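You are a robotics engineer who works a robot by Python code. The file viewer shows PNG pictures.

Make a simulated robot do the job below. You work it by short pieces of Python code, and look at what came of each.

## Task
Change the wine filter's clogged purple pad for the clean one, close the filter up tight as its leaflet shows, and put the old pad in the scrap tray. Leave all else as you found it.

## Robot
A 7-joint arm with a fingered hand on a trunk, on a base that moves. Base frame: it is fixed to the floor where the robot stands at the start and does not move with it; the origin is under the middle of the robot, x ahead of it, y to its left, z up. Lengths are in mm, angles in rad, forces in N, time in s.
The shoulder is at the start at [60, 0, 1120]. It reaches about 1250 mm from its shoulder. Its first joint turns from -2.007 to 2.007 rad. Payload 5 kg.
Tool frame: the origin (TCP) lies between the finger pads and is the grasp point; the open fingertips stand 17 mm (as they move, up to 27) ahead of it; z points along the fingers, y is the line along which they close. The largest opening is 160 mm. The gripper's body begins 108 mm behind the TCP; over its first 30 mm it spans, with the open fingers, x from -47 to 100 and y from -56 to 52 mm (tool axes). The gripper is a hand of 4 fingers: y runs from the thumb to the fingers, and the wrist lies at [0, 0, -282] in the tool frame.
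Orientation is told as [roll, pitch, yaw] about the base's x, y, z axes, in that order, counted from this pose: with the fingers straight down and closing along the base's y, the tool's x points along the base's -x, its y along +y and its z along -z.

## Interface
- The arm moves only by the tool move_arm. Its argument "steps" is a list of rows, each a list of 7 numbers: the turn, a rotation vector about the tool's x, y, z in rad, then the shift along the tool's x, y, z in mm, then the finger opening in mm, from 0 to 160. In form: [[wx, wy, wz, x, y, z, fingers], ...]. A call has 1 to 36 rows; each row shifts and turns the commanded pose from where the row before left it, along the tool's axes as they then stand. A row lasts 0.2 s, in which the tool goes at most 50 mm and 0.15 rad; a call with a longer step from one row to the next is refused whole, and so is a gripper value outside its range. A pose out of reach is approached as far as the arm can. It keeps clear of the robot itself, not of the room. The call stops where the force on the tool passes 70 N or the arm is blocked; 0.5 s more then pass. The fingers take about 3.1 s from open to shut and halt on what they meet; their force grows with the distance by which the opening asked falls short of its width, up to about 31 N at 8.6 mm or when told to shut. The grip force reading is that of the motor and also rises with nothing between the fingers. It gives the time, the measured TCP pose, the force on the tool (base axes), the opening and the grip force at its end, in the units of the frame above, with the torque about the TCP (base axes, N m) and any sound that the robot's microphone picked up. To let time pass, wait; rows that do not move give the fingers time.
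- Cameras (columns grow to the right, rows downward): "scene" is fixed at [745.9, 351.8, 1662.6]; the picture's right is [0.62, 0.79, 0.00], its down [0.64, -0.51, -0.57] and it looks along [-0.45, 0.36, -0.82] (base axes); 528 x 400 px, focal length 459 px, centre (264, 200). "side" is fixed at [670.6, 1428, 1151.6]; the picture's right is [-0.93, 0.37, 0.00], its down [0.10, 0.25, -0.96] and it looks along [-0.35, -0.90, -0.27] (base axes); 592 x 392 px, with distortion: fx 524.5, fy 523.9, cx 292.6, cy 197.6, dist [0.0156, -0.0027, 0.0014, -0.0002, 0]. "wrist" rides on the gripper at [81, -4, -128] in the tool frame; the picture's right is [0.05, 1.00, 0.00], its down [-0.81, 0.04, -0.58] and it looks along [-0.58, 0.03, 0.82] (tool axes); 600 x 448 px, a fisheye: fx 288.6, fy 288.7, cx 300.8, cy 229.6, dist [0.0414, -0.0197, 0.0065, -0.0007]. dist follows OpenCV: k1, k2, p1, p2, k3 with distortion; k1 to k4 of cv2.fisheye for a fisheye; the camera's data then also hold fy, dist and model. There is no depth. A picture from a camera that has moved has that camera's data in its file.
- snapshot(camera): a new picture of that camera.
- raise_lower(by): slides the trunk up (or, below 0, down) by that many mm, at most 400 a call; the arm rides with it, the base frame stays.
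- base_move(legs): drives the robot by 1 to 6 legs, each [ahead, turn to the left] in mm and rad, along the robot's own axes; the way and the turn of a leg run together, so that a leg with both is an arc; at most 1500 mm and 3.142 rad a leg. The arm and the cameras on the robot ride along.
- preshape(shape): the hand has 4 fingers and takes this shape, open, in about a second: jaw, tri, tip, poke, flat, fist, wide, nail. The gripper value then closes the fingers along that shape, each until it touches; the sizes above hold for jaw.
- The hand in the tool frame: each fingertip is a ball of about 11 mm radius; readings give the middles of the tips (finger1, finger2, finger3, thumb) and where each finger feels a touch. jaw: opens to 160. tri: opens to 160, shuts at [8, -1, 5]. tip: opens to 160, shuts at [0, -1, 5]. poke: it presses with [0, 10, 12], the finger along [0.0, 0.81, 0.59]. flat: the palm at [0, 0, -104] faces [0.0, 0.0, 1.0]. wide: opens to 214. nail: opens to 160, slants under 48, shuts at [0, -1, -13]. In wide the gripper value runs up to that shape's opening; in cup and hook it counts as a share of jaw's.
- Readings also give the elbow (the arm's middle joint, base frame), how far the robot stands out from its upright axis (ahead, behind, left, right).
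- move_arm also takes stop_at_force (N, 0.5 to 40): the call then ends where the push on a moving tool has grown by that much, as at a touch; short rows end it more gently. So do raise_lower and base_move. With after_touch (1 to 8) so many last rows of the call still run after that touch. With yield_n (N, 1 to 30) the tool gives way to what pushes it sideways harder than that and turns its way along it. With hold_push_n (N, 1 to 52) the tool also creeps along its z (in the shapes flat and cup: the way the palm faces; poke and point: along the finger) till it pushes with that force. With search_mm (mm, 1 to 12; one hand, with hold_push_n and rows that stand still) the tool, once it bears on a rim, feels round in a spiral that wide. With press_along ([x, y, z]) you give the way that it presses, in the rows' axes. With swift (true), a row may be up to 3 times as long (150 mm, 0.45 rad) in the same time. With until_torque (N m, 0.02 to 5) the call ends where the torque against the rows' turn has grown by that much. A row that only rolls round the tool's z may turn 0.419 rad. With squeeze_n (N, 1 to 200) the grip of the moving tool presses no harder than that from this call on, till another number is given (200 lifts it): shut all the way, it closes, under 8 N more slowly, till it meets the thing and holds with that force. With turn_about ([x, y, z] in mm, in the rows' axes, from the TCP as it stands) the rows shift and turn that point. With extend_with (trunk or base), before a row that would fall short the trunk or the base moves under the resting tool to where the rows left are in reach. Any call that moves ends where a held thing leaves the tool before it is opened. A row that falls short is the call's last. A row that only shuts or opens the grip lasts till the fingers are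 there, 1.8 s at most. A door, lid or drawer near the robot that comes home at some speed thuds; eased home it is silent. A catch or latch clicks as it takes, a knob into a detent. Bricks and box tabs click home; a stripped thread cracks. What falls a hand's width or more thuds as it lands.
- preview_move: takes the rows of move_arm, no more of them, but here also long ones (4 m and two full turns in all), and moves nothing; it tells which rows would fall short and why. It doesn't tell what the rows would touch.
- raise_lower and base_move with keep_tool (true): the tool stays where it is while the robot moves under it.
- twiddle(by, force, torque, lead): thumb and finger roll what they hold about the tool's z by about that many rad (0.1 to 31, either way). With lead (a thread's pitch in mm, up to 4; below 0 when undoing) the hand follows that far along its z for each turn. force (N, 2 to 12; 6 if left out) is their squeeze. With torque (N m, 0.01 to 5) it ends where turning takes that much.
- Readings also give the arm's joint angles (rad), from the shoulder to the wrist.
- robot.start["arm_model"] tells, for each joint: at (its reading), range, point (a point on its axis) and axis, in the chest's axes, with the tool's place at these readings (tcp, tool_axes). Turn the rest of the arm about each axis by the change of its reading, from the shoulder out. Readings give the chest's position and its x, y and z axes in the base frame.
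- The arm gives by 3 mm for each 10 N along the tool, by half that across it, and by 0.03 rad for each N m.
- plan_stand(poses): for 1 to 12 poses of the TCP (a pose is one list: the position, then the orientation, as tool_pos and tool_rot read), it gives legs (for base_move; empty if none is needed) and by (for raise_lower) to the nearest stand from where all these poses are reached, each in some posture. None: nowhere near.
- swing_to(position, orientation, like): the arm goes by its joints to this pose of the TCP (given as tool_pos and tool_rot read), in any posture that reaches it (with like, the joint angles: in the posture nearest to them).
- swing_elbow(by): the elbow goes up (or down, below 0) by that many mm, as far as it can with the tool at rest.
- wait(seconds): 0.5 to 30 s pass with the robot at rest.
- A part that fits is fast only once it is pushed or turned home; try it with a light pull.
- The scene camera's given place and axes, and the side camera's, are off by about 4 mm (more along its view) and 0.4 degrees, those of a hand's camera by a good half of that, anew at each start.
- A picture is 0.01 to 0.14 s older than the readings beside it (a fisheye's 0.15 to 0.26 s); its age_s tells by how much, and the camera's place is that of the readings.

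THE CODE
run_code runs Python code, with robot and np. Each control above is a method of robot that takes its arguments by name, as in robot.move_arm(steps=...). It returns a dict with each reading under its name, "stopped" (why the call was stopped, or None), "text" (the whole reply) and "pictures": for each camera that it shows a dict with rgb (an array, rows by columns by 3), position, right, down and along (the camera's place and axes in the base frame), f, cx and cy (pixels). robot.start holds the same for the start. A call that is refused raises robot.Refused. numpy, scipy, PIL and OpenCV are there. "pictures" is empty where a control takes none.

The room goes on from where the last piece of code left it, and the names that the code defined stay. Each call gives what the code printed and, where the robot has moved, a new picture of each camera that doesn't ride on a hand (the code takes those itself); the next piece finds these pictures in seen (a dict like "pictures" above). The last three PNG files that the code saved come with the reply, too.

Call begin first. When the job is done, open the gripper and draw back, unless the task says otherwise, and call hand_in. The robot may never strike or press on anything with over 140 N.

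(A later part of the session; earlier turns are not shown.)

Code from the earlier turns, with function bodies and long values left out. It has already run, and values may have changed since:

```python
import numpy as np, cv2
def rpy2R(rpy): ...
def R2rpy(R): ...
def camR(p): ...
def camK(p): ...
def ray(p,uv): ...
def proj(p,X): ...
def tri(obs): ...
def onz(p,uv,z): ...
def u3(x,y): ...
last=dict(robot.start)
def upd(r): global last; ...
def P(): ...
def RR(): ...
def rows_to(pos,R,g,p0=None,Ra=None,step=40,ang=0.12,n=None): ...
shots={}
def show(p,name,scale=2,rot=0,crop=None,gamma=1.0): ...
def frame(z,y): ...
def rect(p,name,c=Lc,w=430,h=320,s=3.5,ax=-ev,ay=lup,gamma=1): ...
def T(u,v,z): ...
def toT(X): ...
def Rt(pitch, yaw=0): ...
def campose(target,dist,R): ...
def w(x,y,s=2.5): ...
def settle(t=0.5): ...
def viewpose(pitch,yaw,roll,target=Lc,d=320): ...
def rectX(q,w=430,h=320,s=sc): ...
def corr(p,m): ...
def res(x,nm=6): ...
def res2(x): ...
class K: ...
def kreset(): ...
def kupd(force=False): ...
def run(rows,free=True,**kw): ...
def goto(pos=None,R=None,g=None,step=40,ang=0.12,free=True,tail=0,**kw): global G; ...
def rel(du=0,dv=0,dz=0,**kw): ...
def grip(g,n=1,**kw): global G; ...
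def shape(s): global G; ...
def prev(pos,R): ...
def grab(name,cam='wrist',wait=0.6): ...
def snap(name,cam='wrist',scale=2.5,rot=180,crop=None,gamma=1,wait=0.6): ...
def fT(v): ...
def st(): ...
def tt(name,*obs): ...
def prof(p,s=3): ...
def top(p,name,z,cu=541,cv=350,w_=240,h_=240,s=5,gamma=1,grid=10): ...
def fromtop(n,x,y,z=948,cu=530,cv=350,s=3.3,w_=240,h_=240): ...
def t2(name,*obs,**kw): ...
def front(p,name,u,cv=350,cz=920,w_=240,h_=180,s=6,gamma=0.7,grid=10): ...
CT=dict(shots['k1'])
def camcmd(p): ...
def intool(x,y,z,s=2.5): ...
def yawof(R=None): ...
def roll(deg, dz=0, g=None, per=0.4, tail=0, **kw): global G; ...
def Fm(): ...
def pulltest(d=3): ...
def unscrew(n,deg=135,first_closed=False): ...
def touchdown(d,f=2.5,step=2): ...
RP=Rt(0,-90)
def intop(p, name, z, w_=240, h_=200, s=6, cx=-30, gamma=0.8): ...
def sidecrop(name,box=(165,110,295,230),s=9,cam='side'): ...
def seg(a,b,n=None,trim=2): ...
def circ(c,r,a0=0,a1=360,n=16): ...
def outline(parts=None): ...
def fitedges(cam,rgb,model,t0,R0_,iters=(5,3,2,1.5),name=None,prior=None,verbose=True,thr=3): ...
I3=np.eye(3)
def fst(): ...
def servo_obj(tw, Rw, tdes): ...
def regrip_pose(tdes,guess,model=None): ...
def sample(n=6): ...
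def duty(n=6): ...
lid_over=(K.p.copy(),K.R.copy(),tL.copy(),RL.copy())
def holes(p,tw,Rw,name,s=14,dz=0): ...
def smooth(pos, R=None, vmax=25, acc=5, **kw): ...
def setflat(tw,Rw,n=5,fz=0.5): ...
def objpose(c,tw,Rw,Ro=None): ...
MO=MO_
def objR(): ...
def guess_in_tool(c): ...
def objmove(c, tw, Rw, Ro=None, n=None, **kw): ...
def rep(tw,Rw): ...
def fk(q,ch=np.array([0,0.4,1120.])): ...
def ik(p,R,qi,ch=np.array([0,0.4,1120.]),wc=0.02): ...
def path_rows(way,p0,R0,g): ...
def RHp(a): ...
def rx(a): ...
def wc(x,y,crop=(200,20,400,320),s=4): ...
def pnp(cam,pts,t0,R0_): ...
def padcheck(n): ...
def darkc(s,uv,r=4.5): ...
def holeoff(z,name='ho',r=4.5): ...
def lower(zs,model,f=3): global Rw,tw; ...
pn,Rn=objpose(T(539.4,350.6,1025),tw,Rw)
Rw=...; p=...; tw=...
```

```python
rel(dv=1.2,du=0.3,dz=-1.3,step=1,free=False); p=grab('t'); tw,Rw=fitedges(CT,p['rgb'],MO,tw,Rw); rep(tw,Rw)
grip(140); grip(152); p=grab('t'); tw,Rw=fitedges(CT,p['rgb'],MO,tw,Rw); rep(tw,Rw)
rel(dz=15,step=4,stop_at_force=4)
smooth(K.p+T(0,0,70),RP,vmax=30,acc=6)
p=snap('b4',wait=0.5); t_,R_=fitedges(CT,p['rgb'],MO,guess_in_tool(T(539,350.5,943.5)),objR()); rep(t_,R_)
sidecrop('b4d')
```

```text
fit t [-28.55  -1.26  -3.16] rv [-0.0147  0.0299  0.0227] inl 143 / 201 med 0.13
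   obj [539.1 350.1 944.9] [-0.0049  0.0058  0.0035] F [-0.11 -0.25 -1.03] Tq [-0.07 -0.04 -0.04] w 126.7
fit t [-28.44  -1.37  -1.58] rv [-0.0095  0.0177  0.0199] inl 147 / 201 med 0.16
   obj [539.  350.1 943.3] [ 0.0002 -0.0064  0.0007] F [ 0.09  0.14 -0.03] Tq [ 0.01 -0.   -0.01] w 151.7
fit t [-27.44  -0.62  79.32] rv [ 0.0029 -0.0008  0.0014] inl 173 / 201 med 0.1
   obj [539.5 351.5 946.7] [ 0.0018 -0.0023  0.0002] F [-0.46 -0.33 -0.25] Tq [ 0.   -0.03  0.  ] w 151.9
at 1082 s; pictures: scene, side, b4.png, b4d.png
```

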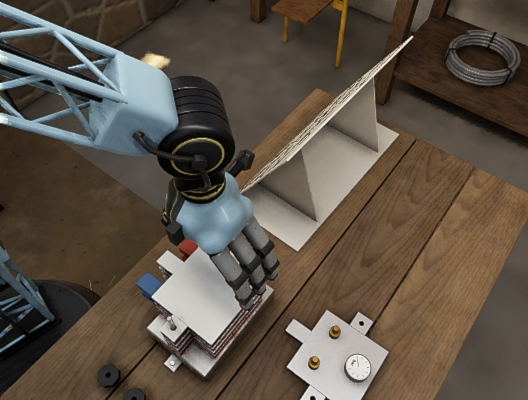

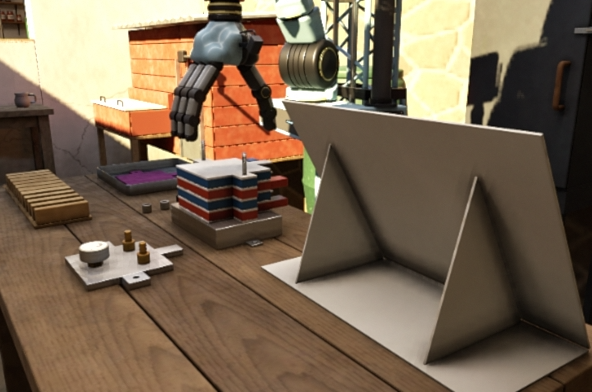

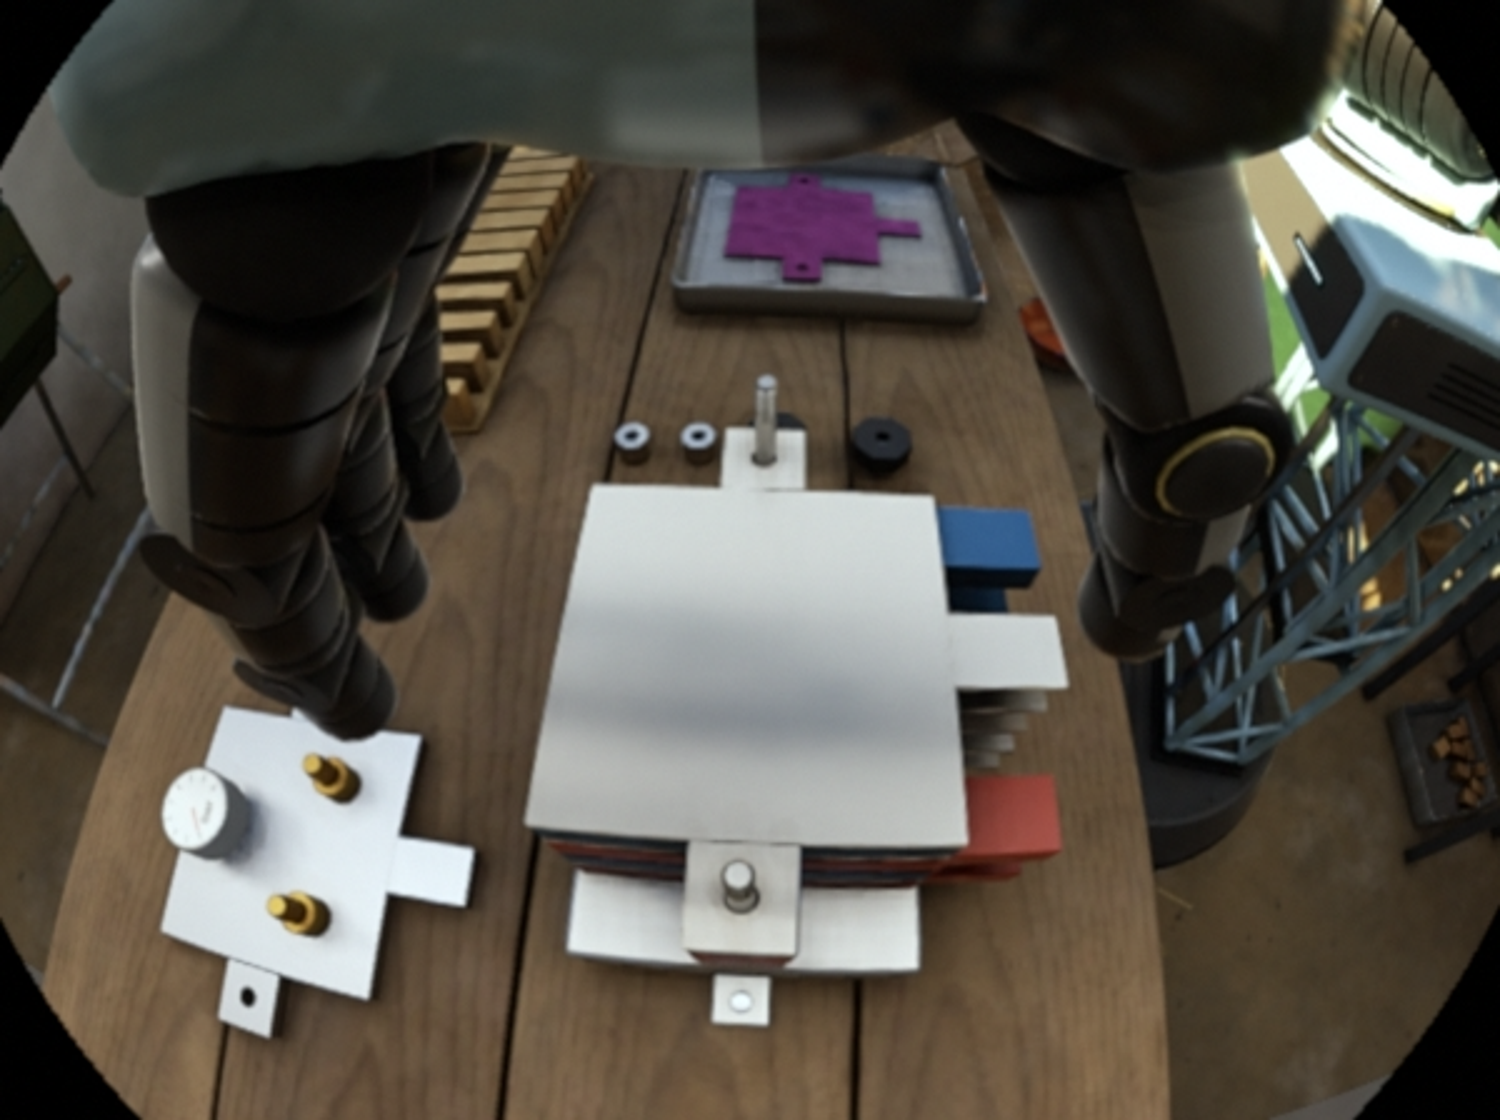

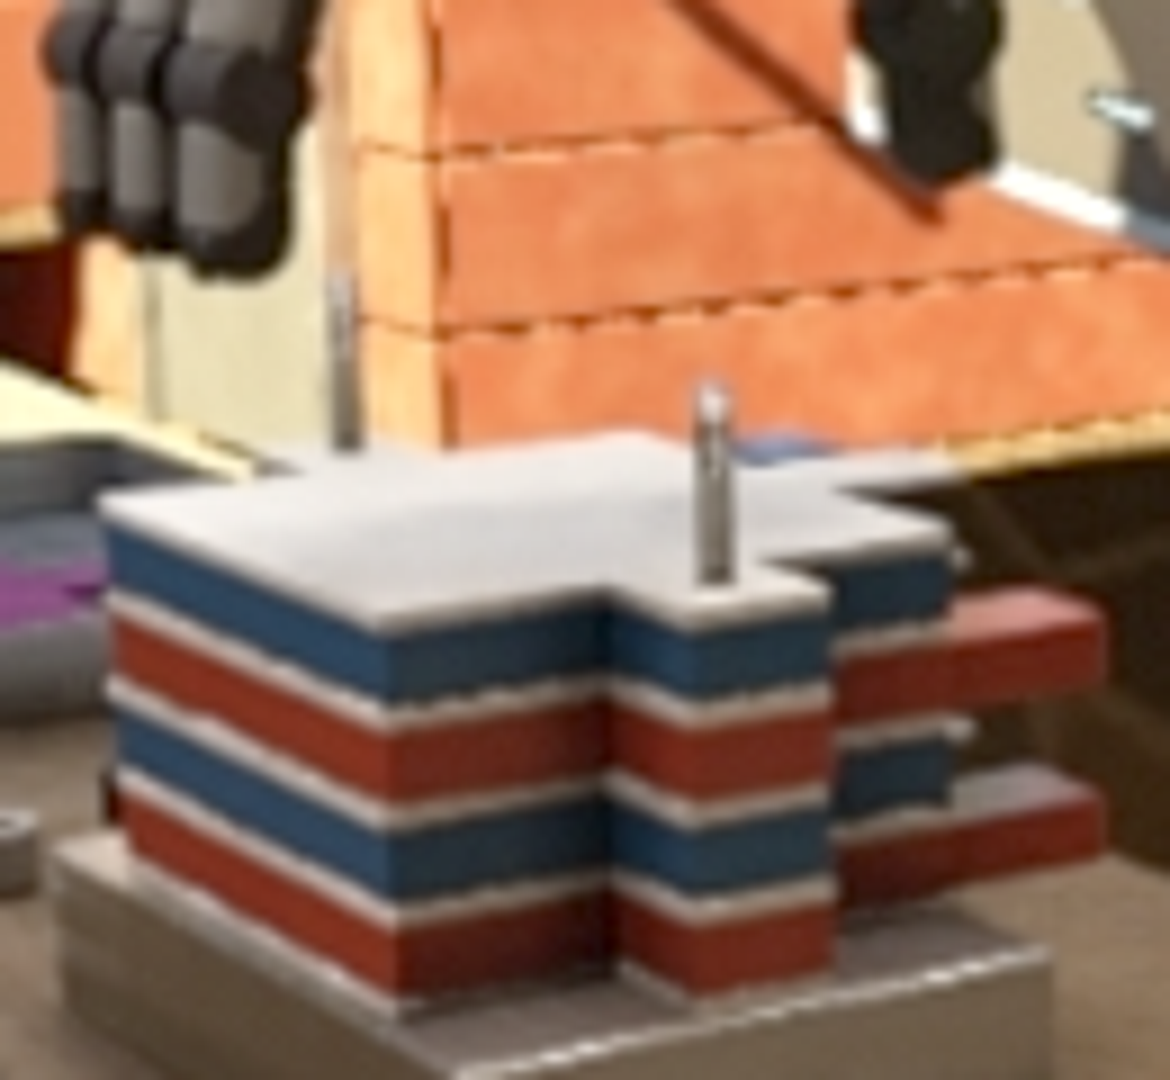

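```python
smooth(T(805.5,421,1020),RP,vmax=40,acc=6)
shape('tip'); grip(62,squeeze_n=200)
smooth(T(805.5,421,905),RP,vmax=30,acc=6)
p=grab('t'); tw,Rw=fitedges(CT,p['rgb'],MO,guess_in_tool(T(770.5,421,832)),objR(),name='fl'); rep(tw,Rw)
print(lid_over)
snap('l0',wait=0)
```

```text
fit t [  1.1  -34.89  73.41] rv [ 0.0052  0.0036 -0.0035] inl 157 / 201 med 0.11
   obj [771.  421.9 832.4] [ 0.0048  0.0022 -0.0043] F [-0.34  0.31  0.25] Tq [ 0.01 -0.   -0.03] w 61.7
(array([ 471.28785578,  479.54965474, 1024.76394781]), array([[-0.24014725,  0.97073637,  0.00043406],
       [ 0.97073215,  0.24014749, -0.00287742],
       [-0.00289746, -0.00026965, -0.99999577]]), array([ -0.44181728, -34.66130872,  23.78986428]), array([[ 0.99999926,  0.00093206,  0.00078347],
       [-0.0009472 ,  0.99980833,  0.01955498],
       [-0.00076509, -0.0195557 ,  0.99980848]]))
at 1092 s; pictures: scene, side, fl.png, l0.png
```

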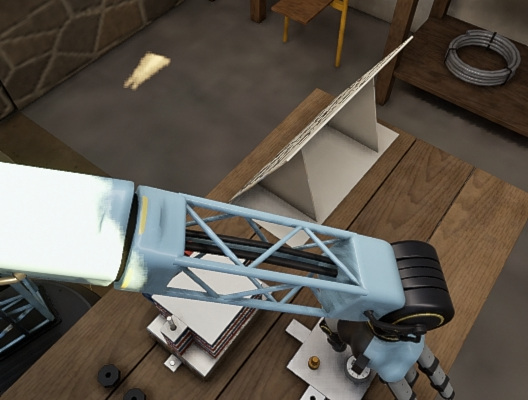

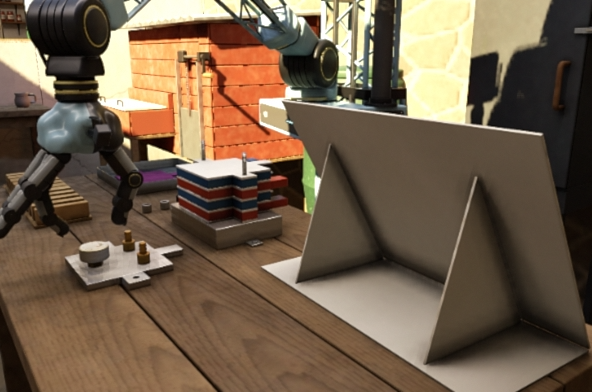

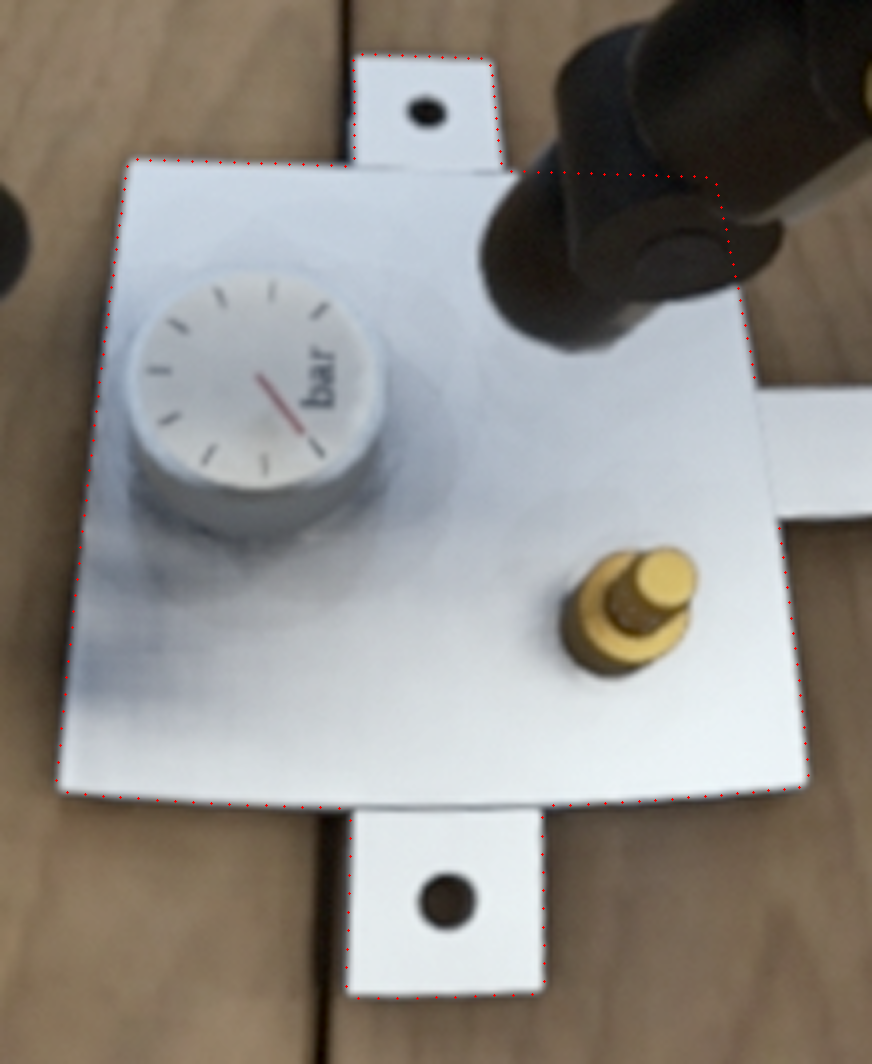

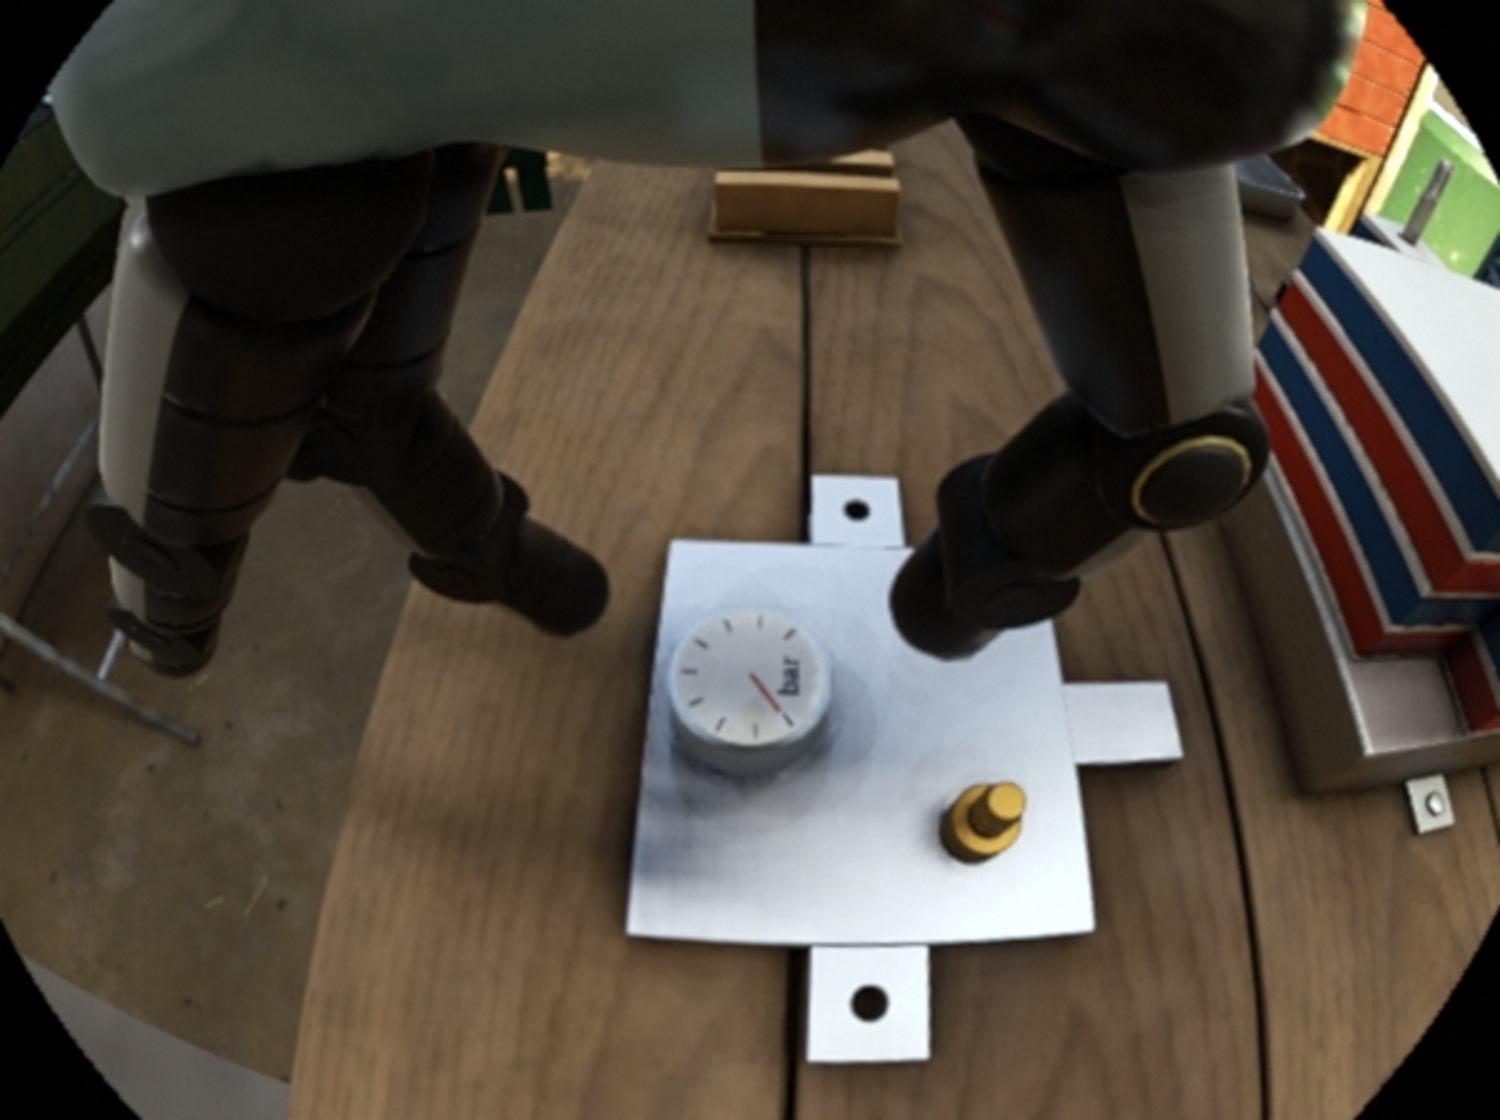

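```python
tdes=np.array([0,-35,23.3])
pn,Rn=servo_obj(tw,Rw,tdes); goto(pn+T(0,0,20),Rn,step=10,stop_at_force=4)
tw,Rw=regrip_pose(tdes,tdes+[0,0,20],MO); st()
if np.abs(tw-tdes).max()>0.6: tw,Rw=regrip_pose(tdes,tw,MO)
grip(48); fst(); grip(0,squeeze_n=200); settle(0.5); fst(); duty(4)
p=grab('t'); tw,Rw=fitedges(CT,p['rgb'],MO,tdes,I3)
r=rel(dz=8,step=1.5,stop_at_force=14)
p=grab('t'); tw,Rw=fitedges(CT,p['rgb'],MO,tw,Rw); rep(tw,Rw); duty(4)
settle(2); p=snap('l1'); tw,Rw=fitedges(CT,p['rgb'],MO,tw,Rw); rep(tw,Rw)
```

```text
fit t [ -0.53 -35.37  43.49] rv [ 0.0028  0.0031 -0.0033] inl 157 / 201 med 0.11
fit t [ -0.14 -34.76  22.97] rv [ 0.0034  0.0018 -0.0035] inl 165 / 201 med 0.19
t 1095.6 cmd [805.6 422.2 855.2] read [805.7 423.2 854.2] rpy [0.001, -0.002, -1.325] F [ 0.07 -0.15 -0.38] Tq [-0.02 -0.    0.  ] w 61.7 gf 0.0 {}
cmd 48 w 48.8 gf 0.1 F [-0.24  0.11  0.23] tips [[121.2, -11.2], [33.5, 6.2], [124.3, -14.0], [-37.3, 4.1]] touch []
cmd 0 w 39.5 gf 31.0 F [-1.55 -0.6  -0.22] tips [[99.6, 3.5], [28.5, 4.4], [101.3, 2.7], [-30.6, 3.4]] touch [None, [22.8, 6.2], None, [-22.7, 4.3]]
touch [2, 2, 2, 2] Fz [-0.5, 0.2, -0.2, 0.5] w 39.5 gf 30.9 tipsum 104.2
fit t [ -0.16 -34.57  22.41] rv [ 0.0054  0.0007 -0.004 ] inl 151 / 201 med 0.19
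fit t [ -0.25 -34.29  23.39] rv [-0.0135  0.0002 -0.0063] inl 162 / 201 med 0.2
   obj [771.5 421.7 839.1] [-0.0149 -0.001  -0.0115] F [-0.19 -0.14 -7.04] Tq [ 0.01 -0.27 -0.04] w 39.7
touch [2, 2, 2, 2] Fz [-7.6, -7.2, -7.5, -7.2] w 39.7 gf 31.2 tipsum 104.8
fit t [ -0.26 -34.26  23.41] rv [-0.0149  0.0005 -0.0067] inl 158 / 201 med 0.2
   obj [771.5 421.7 839. ] [-0.0163 -0.0008 -0.0119] F [-0.33 -0.02 -7.35] Tq [ 0.02 -0.28 -0.02] w 39.7
at 1107 s; pictures: scene, side, l1.png
```

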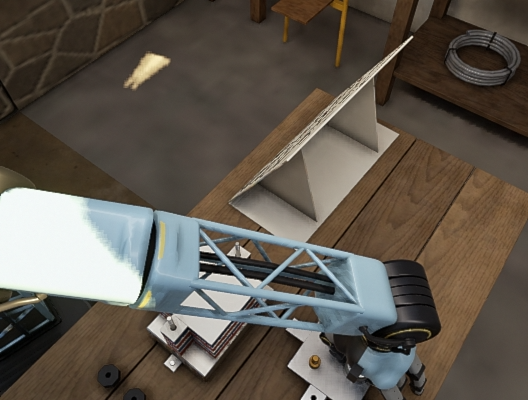

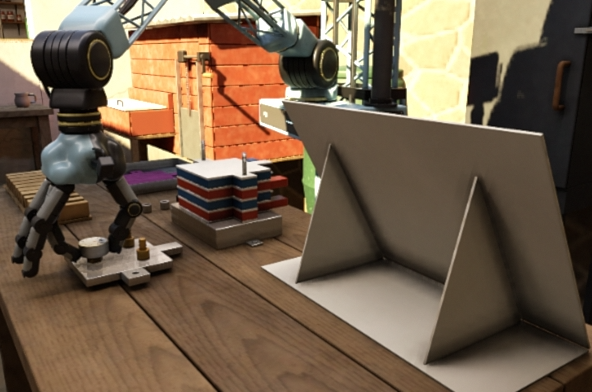

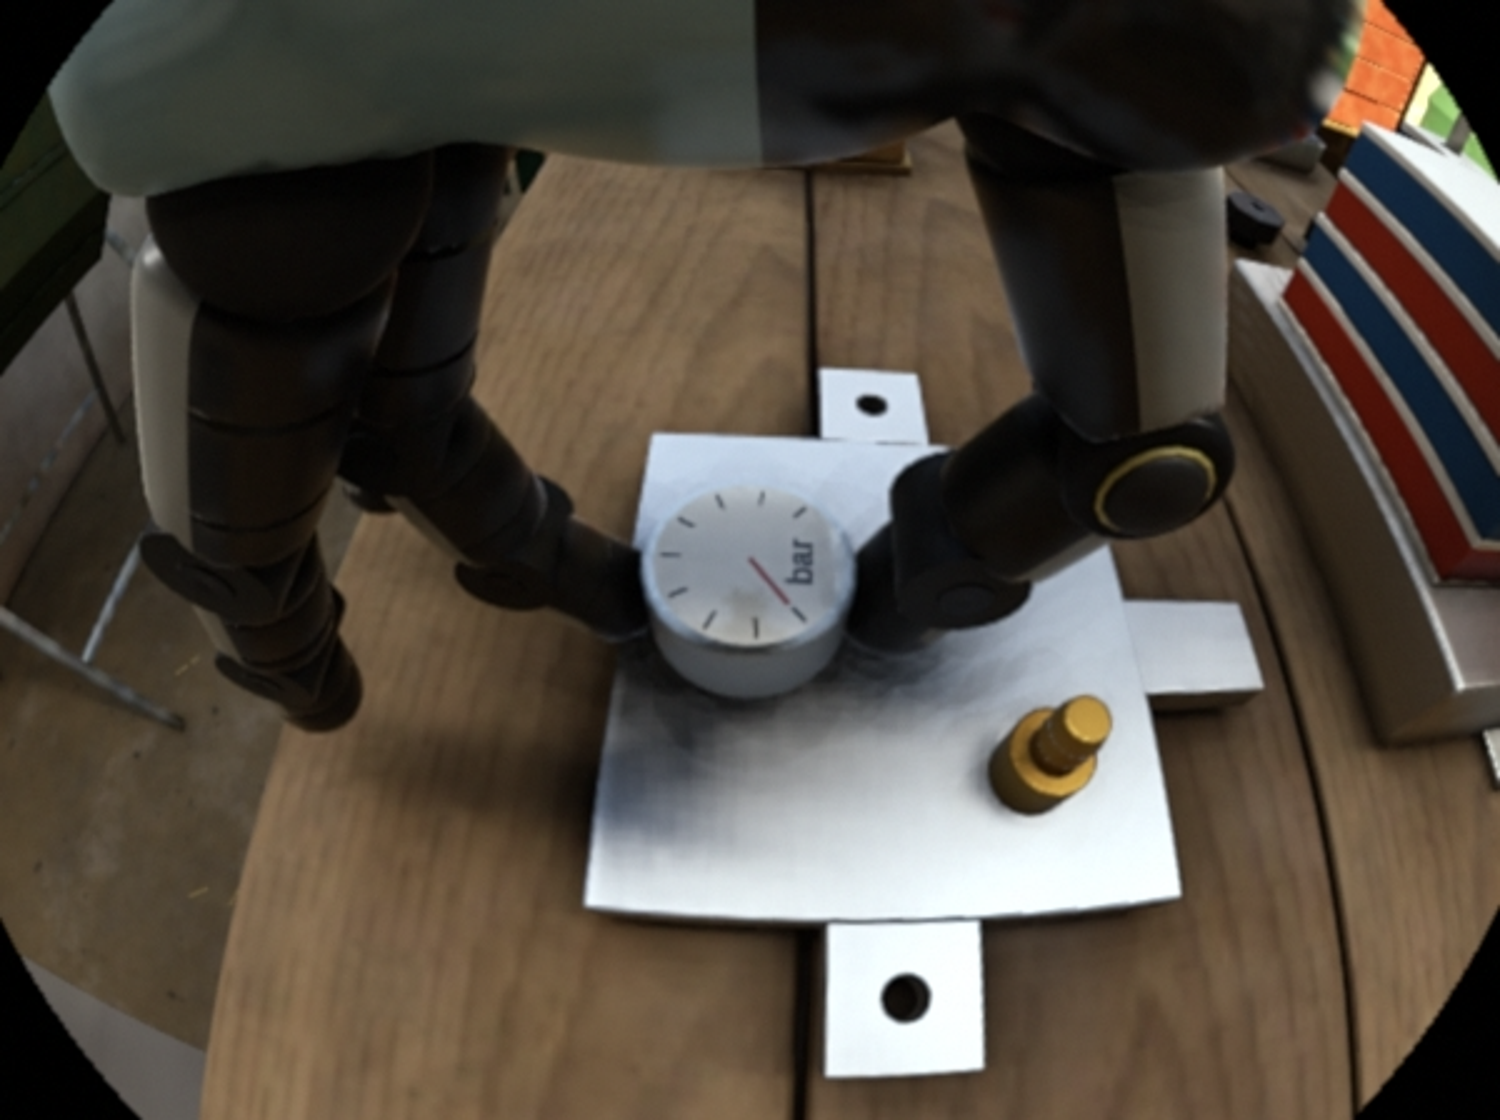

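```python
smooth(K.p+T(0,0,175),vmax=18,acc=2)
p=grab('t'); tw,Rw=fitedges(CT,p['rgb'],MO,tw,Rw); rep(tw,Rw)
pn,Rn=objpose(T(538.5,351,1014),tw,Rw)
smooth(pn,Rn,vmax=22,acc=2)
p=grab('t'); tw,Rw=fitedges(CT,p['rgb'],MO,tw,Rw); rep(tw,Rw)
objmove(T(538.5,351,998),tw,Rw,stop_at_force=3)
p=grab('l2'); tw,Rw=fitedges(CT,p['rgb'],MO,tw,Rw); rep(tw,Rw)
holes(p,tw,Rw,'h'); holeoff(998); sidecrop('l2d')
```

```text
fit t [ -0.48 -34.25  24.1 ] rv [-0.0221 -0.0017 -0.0094] inl 168 / 201 med 0.2
   obj [ 771.5  421.7 1013.7] [-0.0237 -0.001  -0.0137] F [-0.04 -0.15 -7.17] Tq [-0.01 -0.29 -0.02] w 39.4
fit t [ -0.57 -34.13  24.4 ] rv [-0.0256 -0.0029 -0.0133] inl 167 / 201 med 0.2
   obj [ 538.4  350.1 1013.9] [-0.0028 -0.0015 -0.0053] F [ 0.07  0.07 -7.67] Tq [ 0.03 -0.26  0.01] w 39.4
fit t [ -0.54 -34.1   24.45] rv [-0.0311  0.0002 -0.0139] inl 158 / 201 med 0.18
   obj [538.3 351.  997.9] [-0.0042  0.0035  0.0007] F [-0.    0.36 -7.36] Tq [ 0.03 -0.3  -0.01] w 39.4
hole - rod (u,v): left [-19.4   4.5] right [0.3 0. ]
at 1120 s; pictures: scene, side, h.png, ho.png, l2d.png
```

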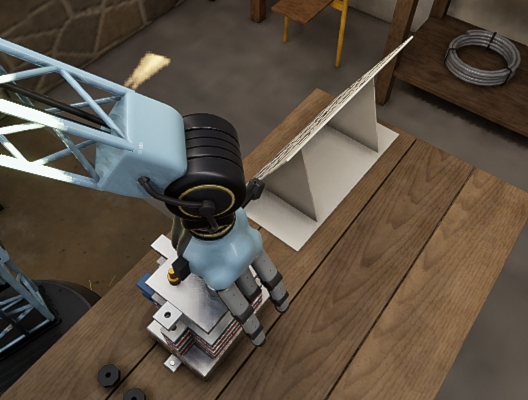

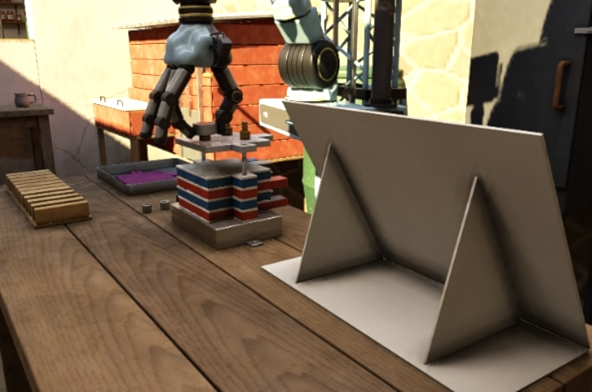

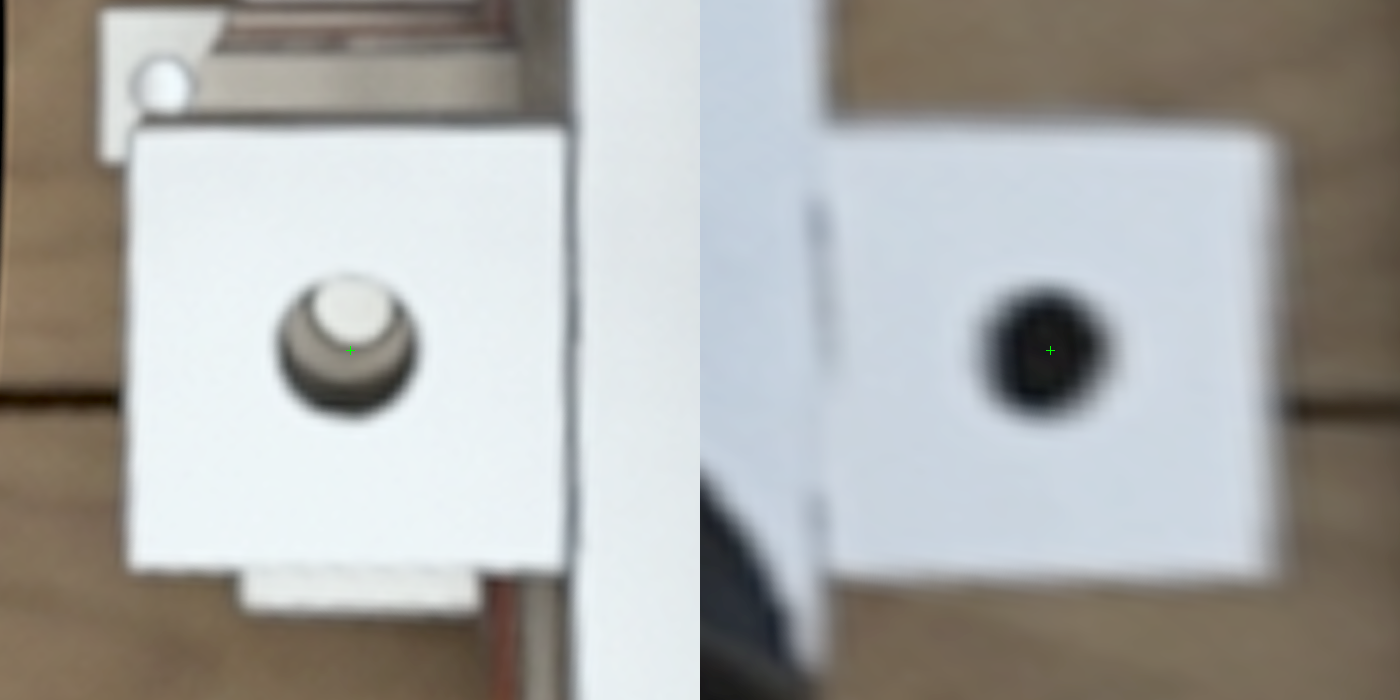

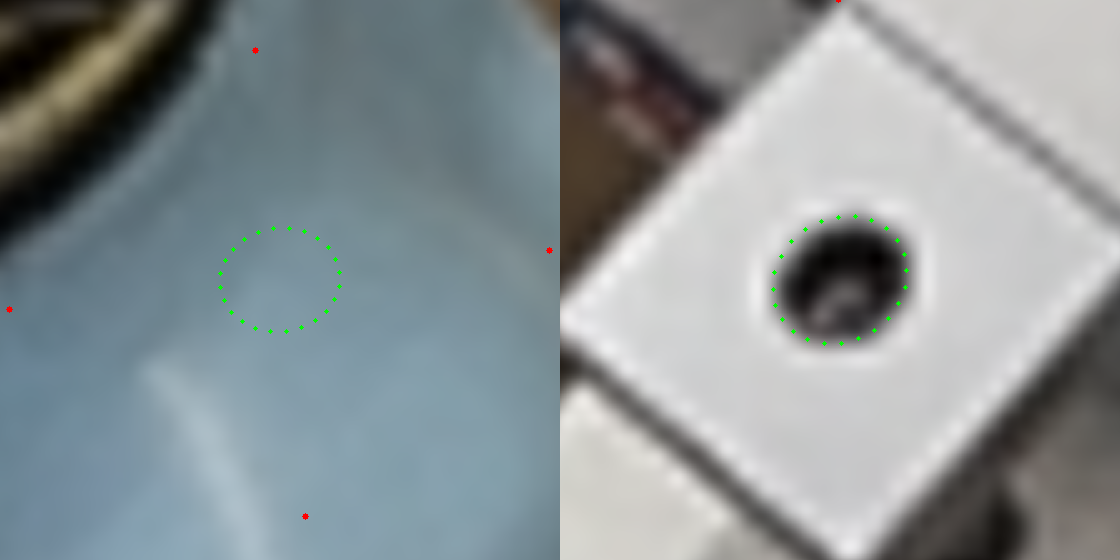

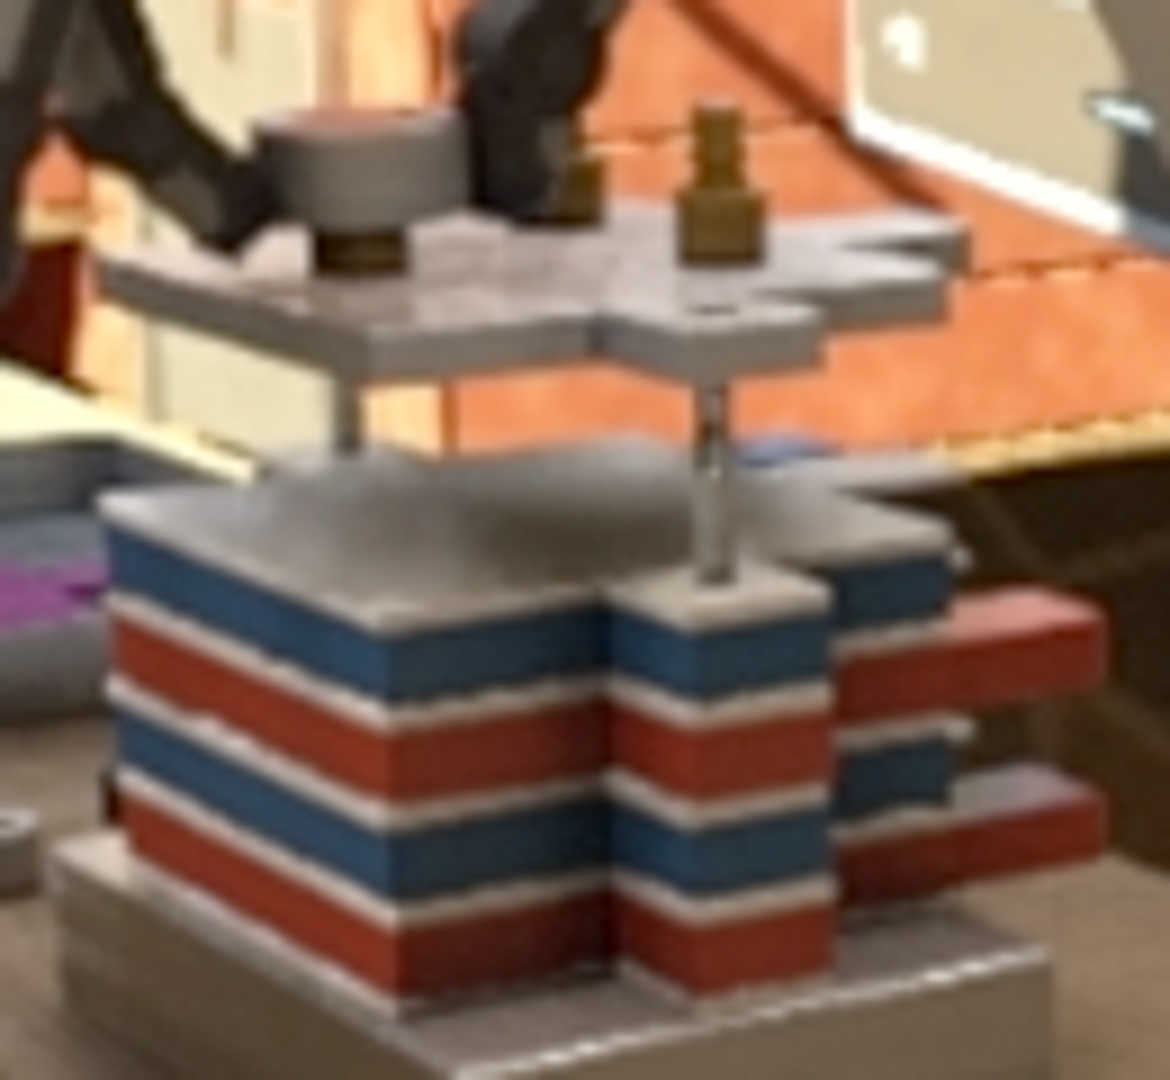

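```python
cu,cv_=538.3,351.0
lower([991,982,970,960],MO,f=3.5)
if not last['stopped']:
    r=rel(dz=-8,step=1,stop_at_force=6.0)
    p=grab('t'); tw,Rw=fitedges(CT,p['rgb'],MO,tw,Rw); rep(tw,Rw)
holes(shots['t'],tw,Rw,'h'); sidecrop('l3d')
```

```text
fit t [ -0.54 -34.09  24.44] rv [-0.0308 -0.0012 -0.0141] inl 159 / 201 med 0.2
   obj [538.6 351.1 991.3] [-0.     -0.0007  0.0008] F [ 0.06 -0.19 -7.79] Tq [ 0.   -0.28  0.02] w 39.4
fit t [ -0.4  -33.85  24.06] rv [-0.0316  0.0031 -0.0126] inl 136 / 201 med 0.22
   obj [538.7 351.3 982.3] [-0.0015  0.0049  0.0024] F [-0.15 -0.32 -7.79] Tq [ 0.01 -0.27 -0.03] w 39.4
fit t [ -0.26 -34.07  24.65] rv [-0.0322  0.0059 -0.0101] inl 126 / 201 med 0.2
   obj [538.3 351.2 969.6] [-0.0016  0.0028  0.0012] F [ 0.46  0.22 -7.51] Tq [ 0.   -0.32 -0.03] w 39.4
fit t [ -0.01 -33.96  24.82] rv [-0.0362  0.0135 -0.0081] inl 148 / 201 med 0.21
   obj [538.4 351.1 959.9] [-0.0031  0.0076  0.0021] F [ 1.04  0.41 -7.34] Tq [ 0.01 -0.26 -0.07] w 39.4
STOP stopped in row 8: the force on the tool changed by as much as was asked; the commanded pose now lies on the row's line, as far along as the tool got
fit t [ -0.36 -33.97  24.92] rv [-0.0381  0.0014 -0.0123] inl 145 / 201 med 0.21
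   obj [538.6 351.7 955.5] [ 0.002  -0.0064 -0.0035] F [ 0.43  0.31 -5.63] Tq [ 0.02 -0.31 -0.05] w 39.4
at 1131 s; pictures: scene, side, h.png, l3d.png
```

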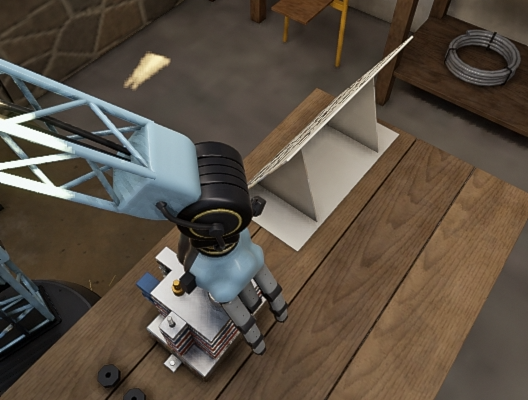

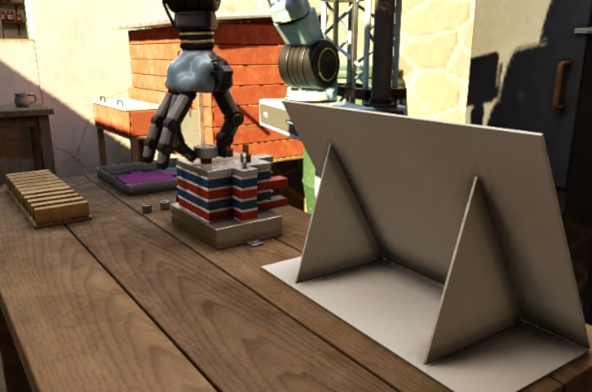

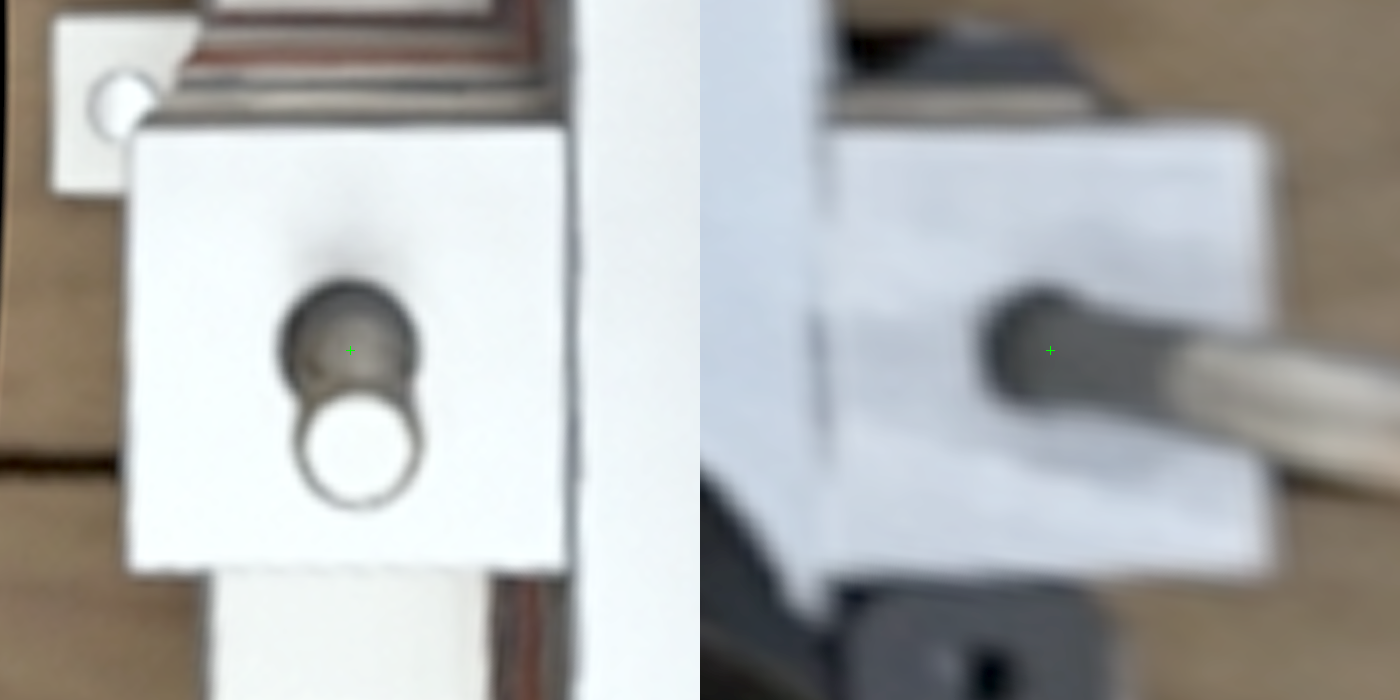

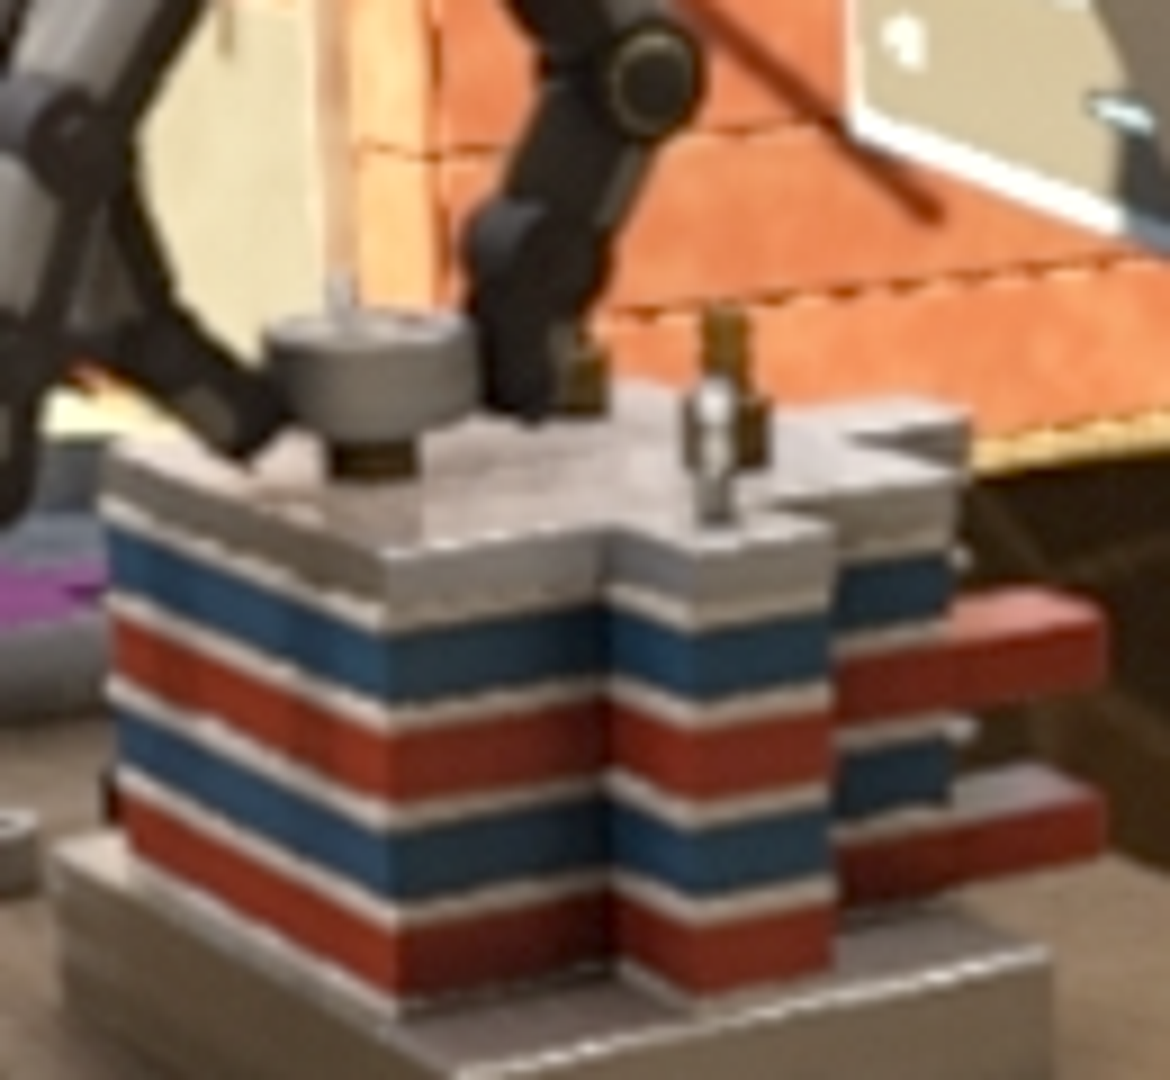

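```python
rel(dz=-1.7,step=0.6,free=False); settle(0.5); st()
grip(52); grip(62); p=grab('t'); tw,Rw=fitedges(CT,p['rgb'],MO,tw,Rw); rep(tw,Rw)
rel(dz=25,step=4,stop_at_force=4)
smooth(T(573,351,1040),RP,vmax=30,acc=6)
grip(36)
smooth(T(600,200,1040),Rt(0,-135),vmax=40,acc=6)
smooth(T(623.8,154.5,880),Rt(0,-180),vmax=35,acc=6)
p=snap('s0'); st(); print(last['joint angles'])
```

```text
t 1131.8 cmd [573.6 352.  977.3] read [573.5 351.9 978.5] rpy [-0.042, -0.006, -1.338] F [ 1.12  0.28 -0.39] Tq [ 0.   -0.24 -0.01] w 39.4 gf 31.0 {'touch': [None, [1.0, 21.5, 6.2], None, [0.2, -21.7, 4.5]]}
fit t [ -0.61 -34.06  24.55] rv [-0.0427  0.0039 -0.0141] inl 152 / 201 med 0.2
   obj [538.6 351.5 954.1] [-0.0027 -0.0038 -0.0053] F [-0.26 -0.06 -0.01] Tq [ 0.01 -0.   -0.01] w 62.1
t 1146.2 cmd [624.2 154.9 880.4] read [624.9 155.4 881.1] rpy [0.004, 0.006, -2.899] F [ 0.01 -0.3   0.08] Tq [ 0.   -0.02 -0.02] w 36.4 gf 0.0 {}
[-0.508, 0.557, 0.037, 2.002, -0.042, 0.578, 1.901]
at 1146 s; pictures: scene, side, s0.png
```

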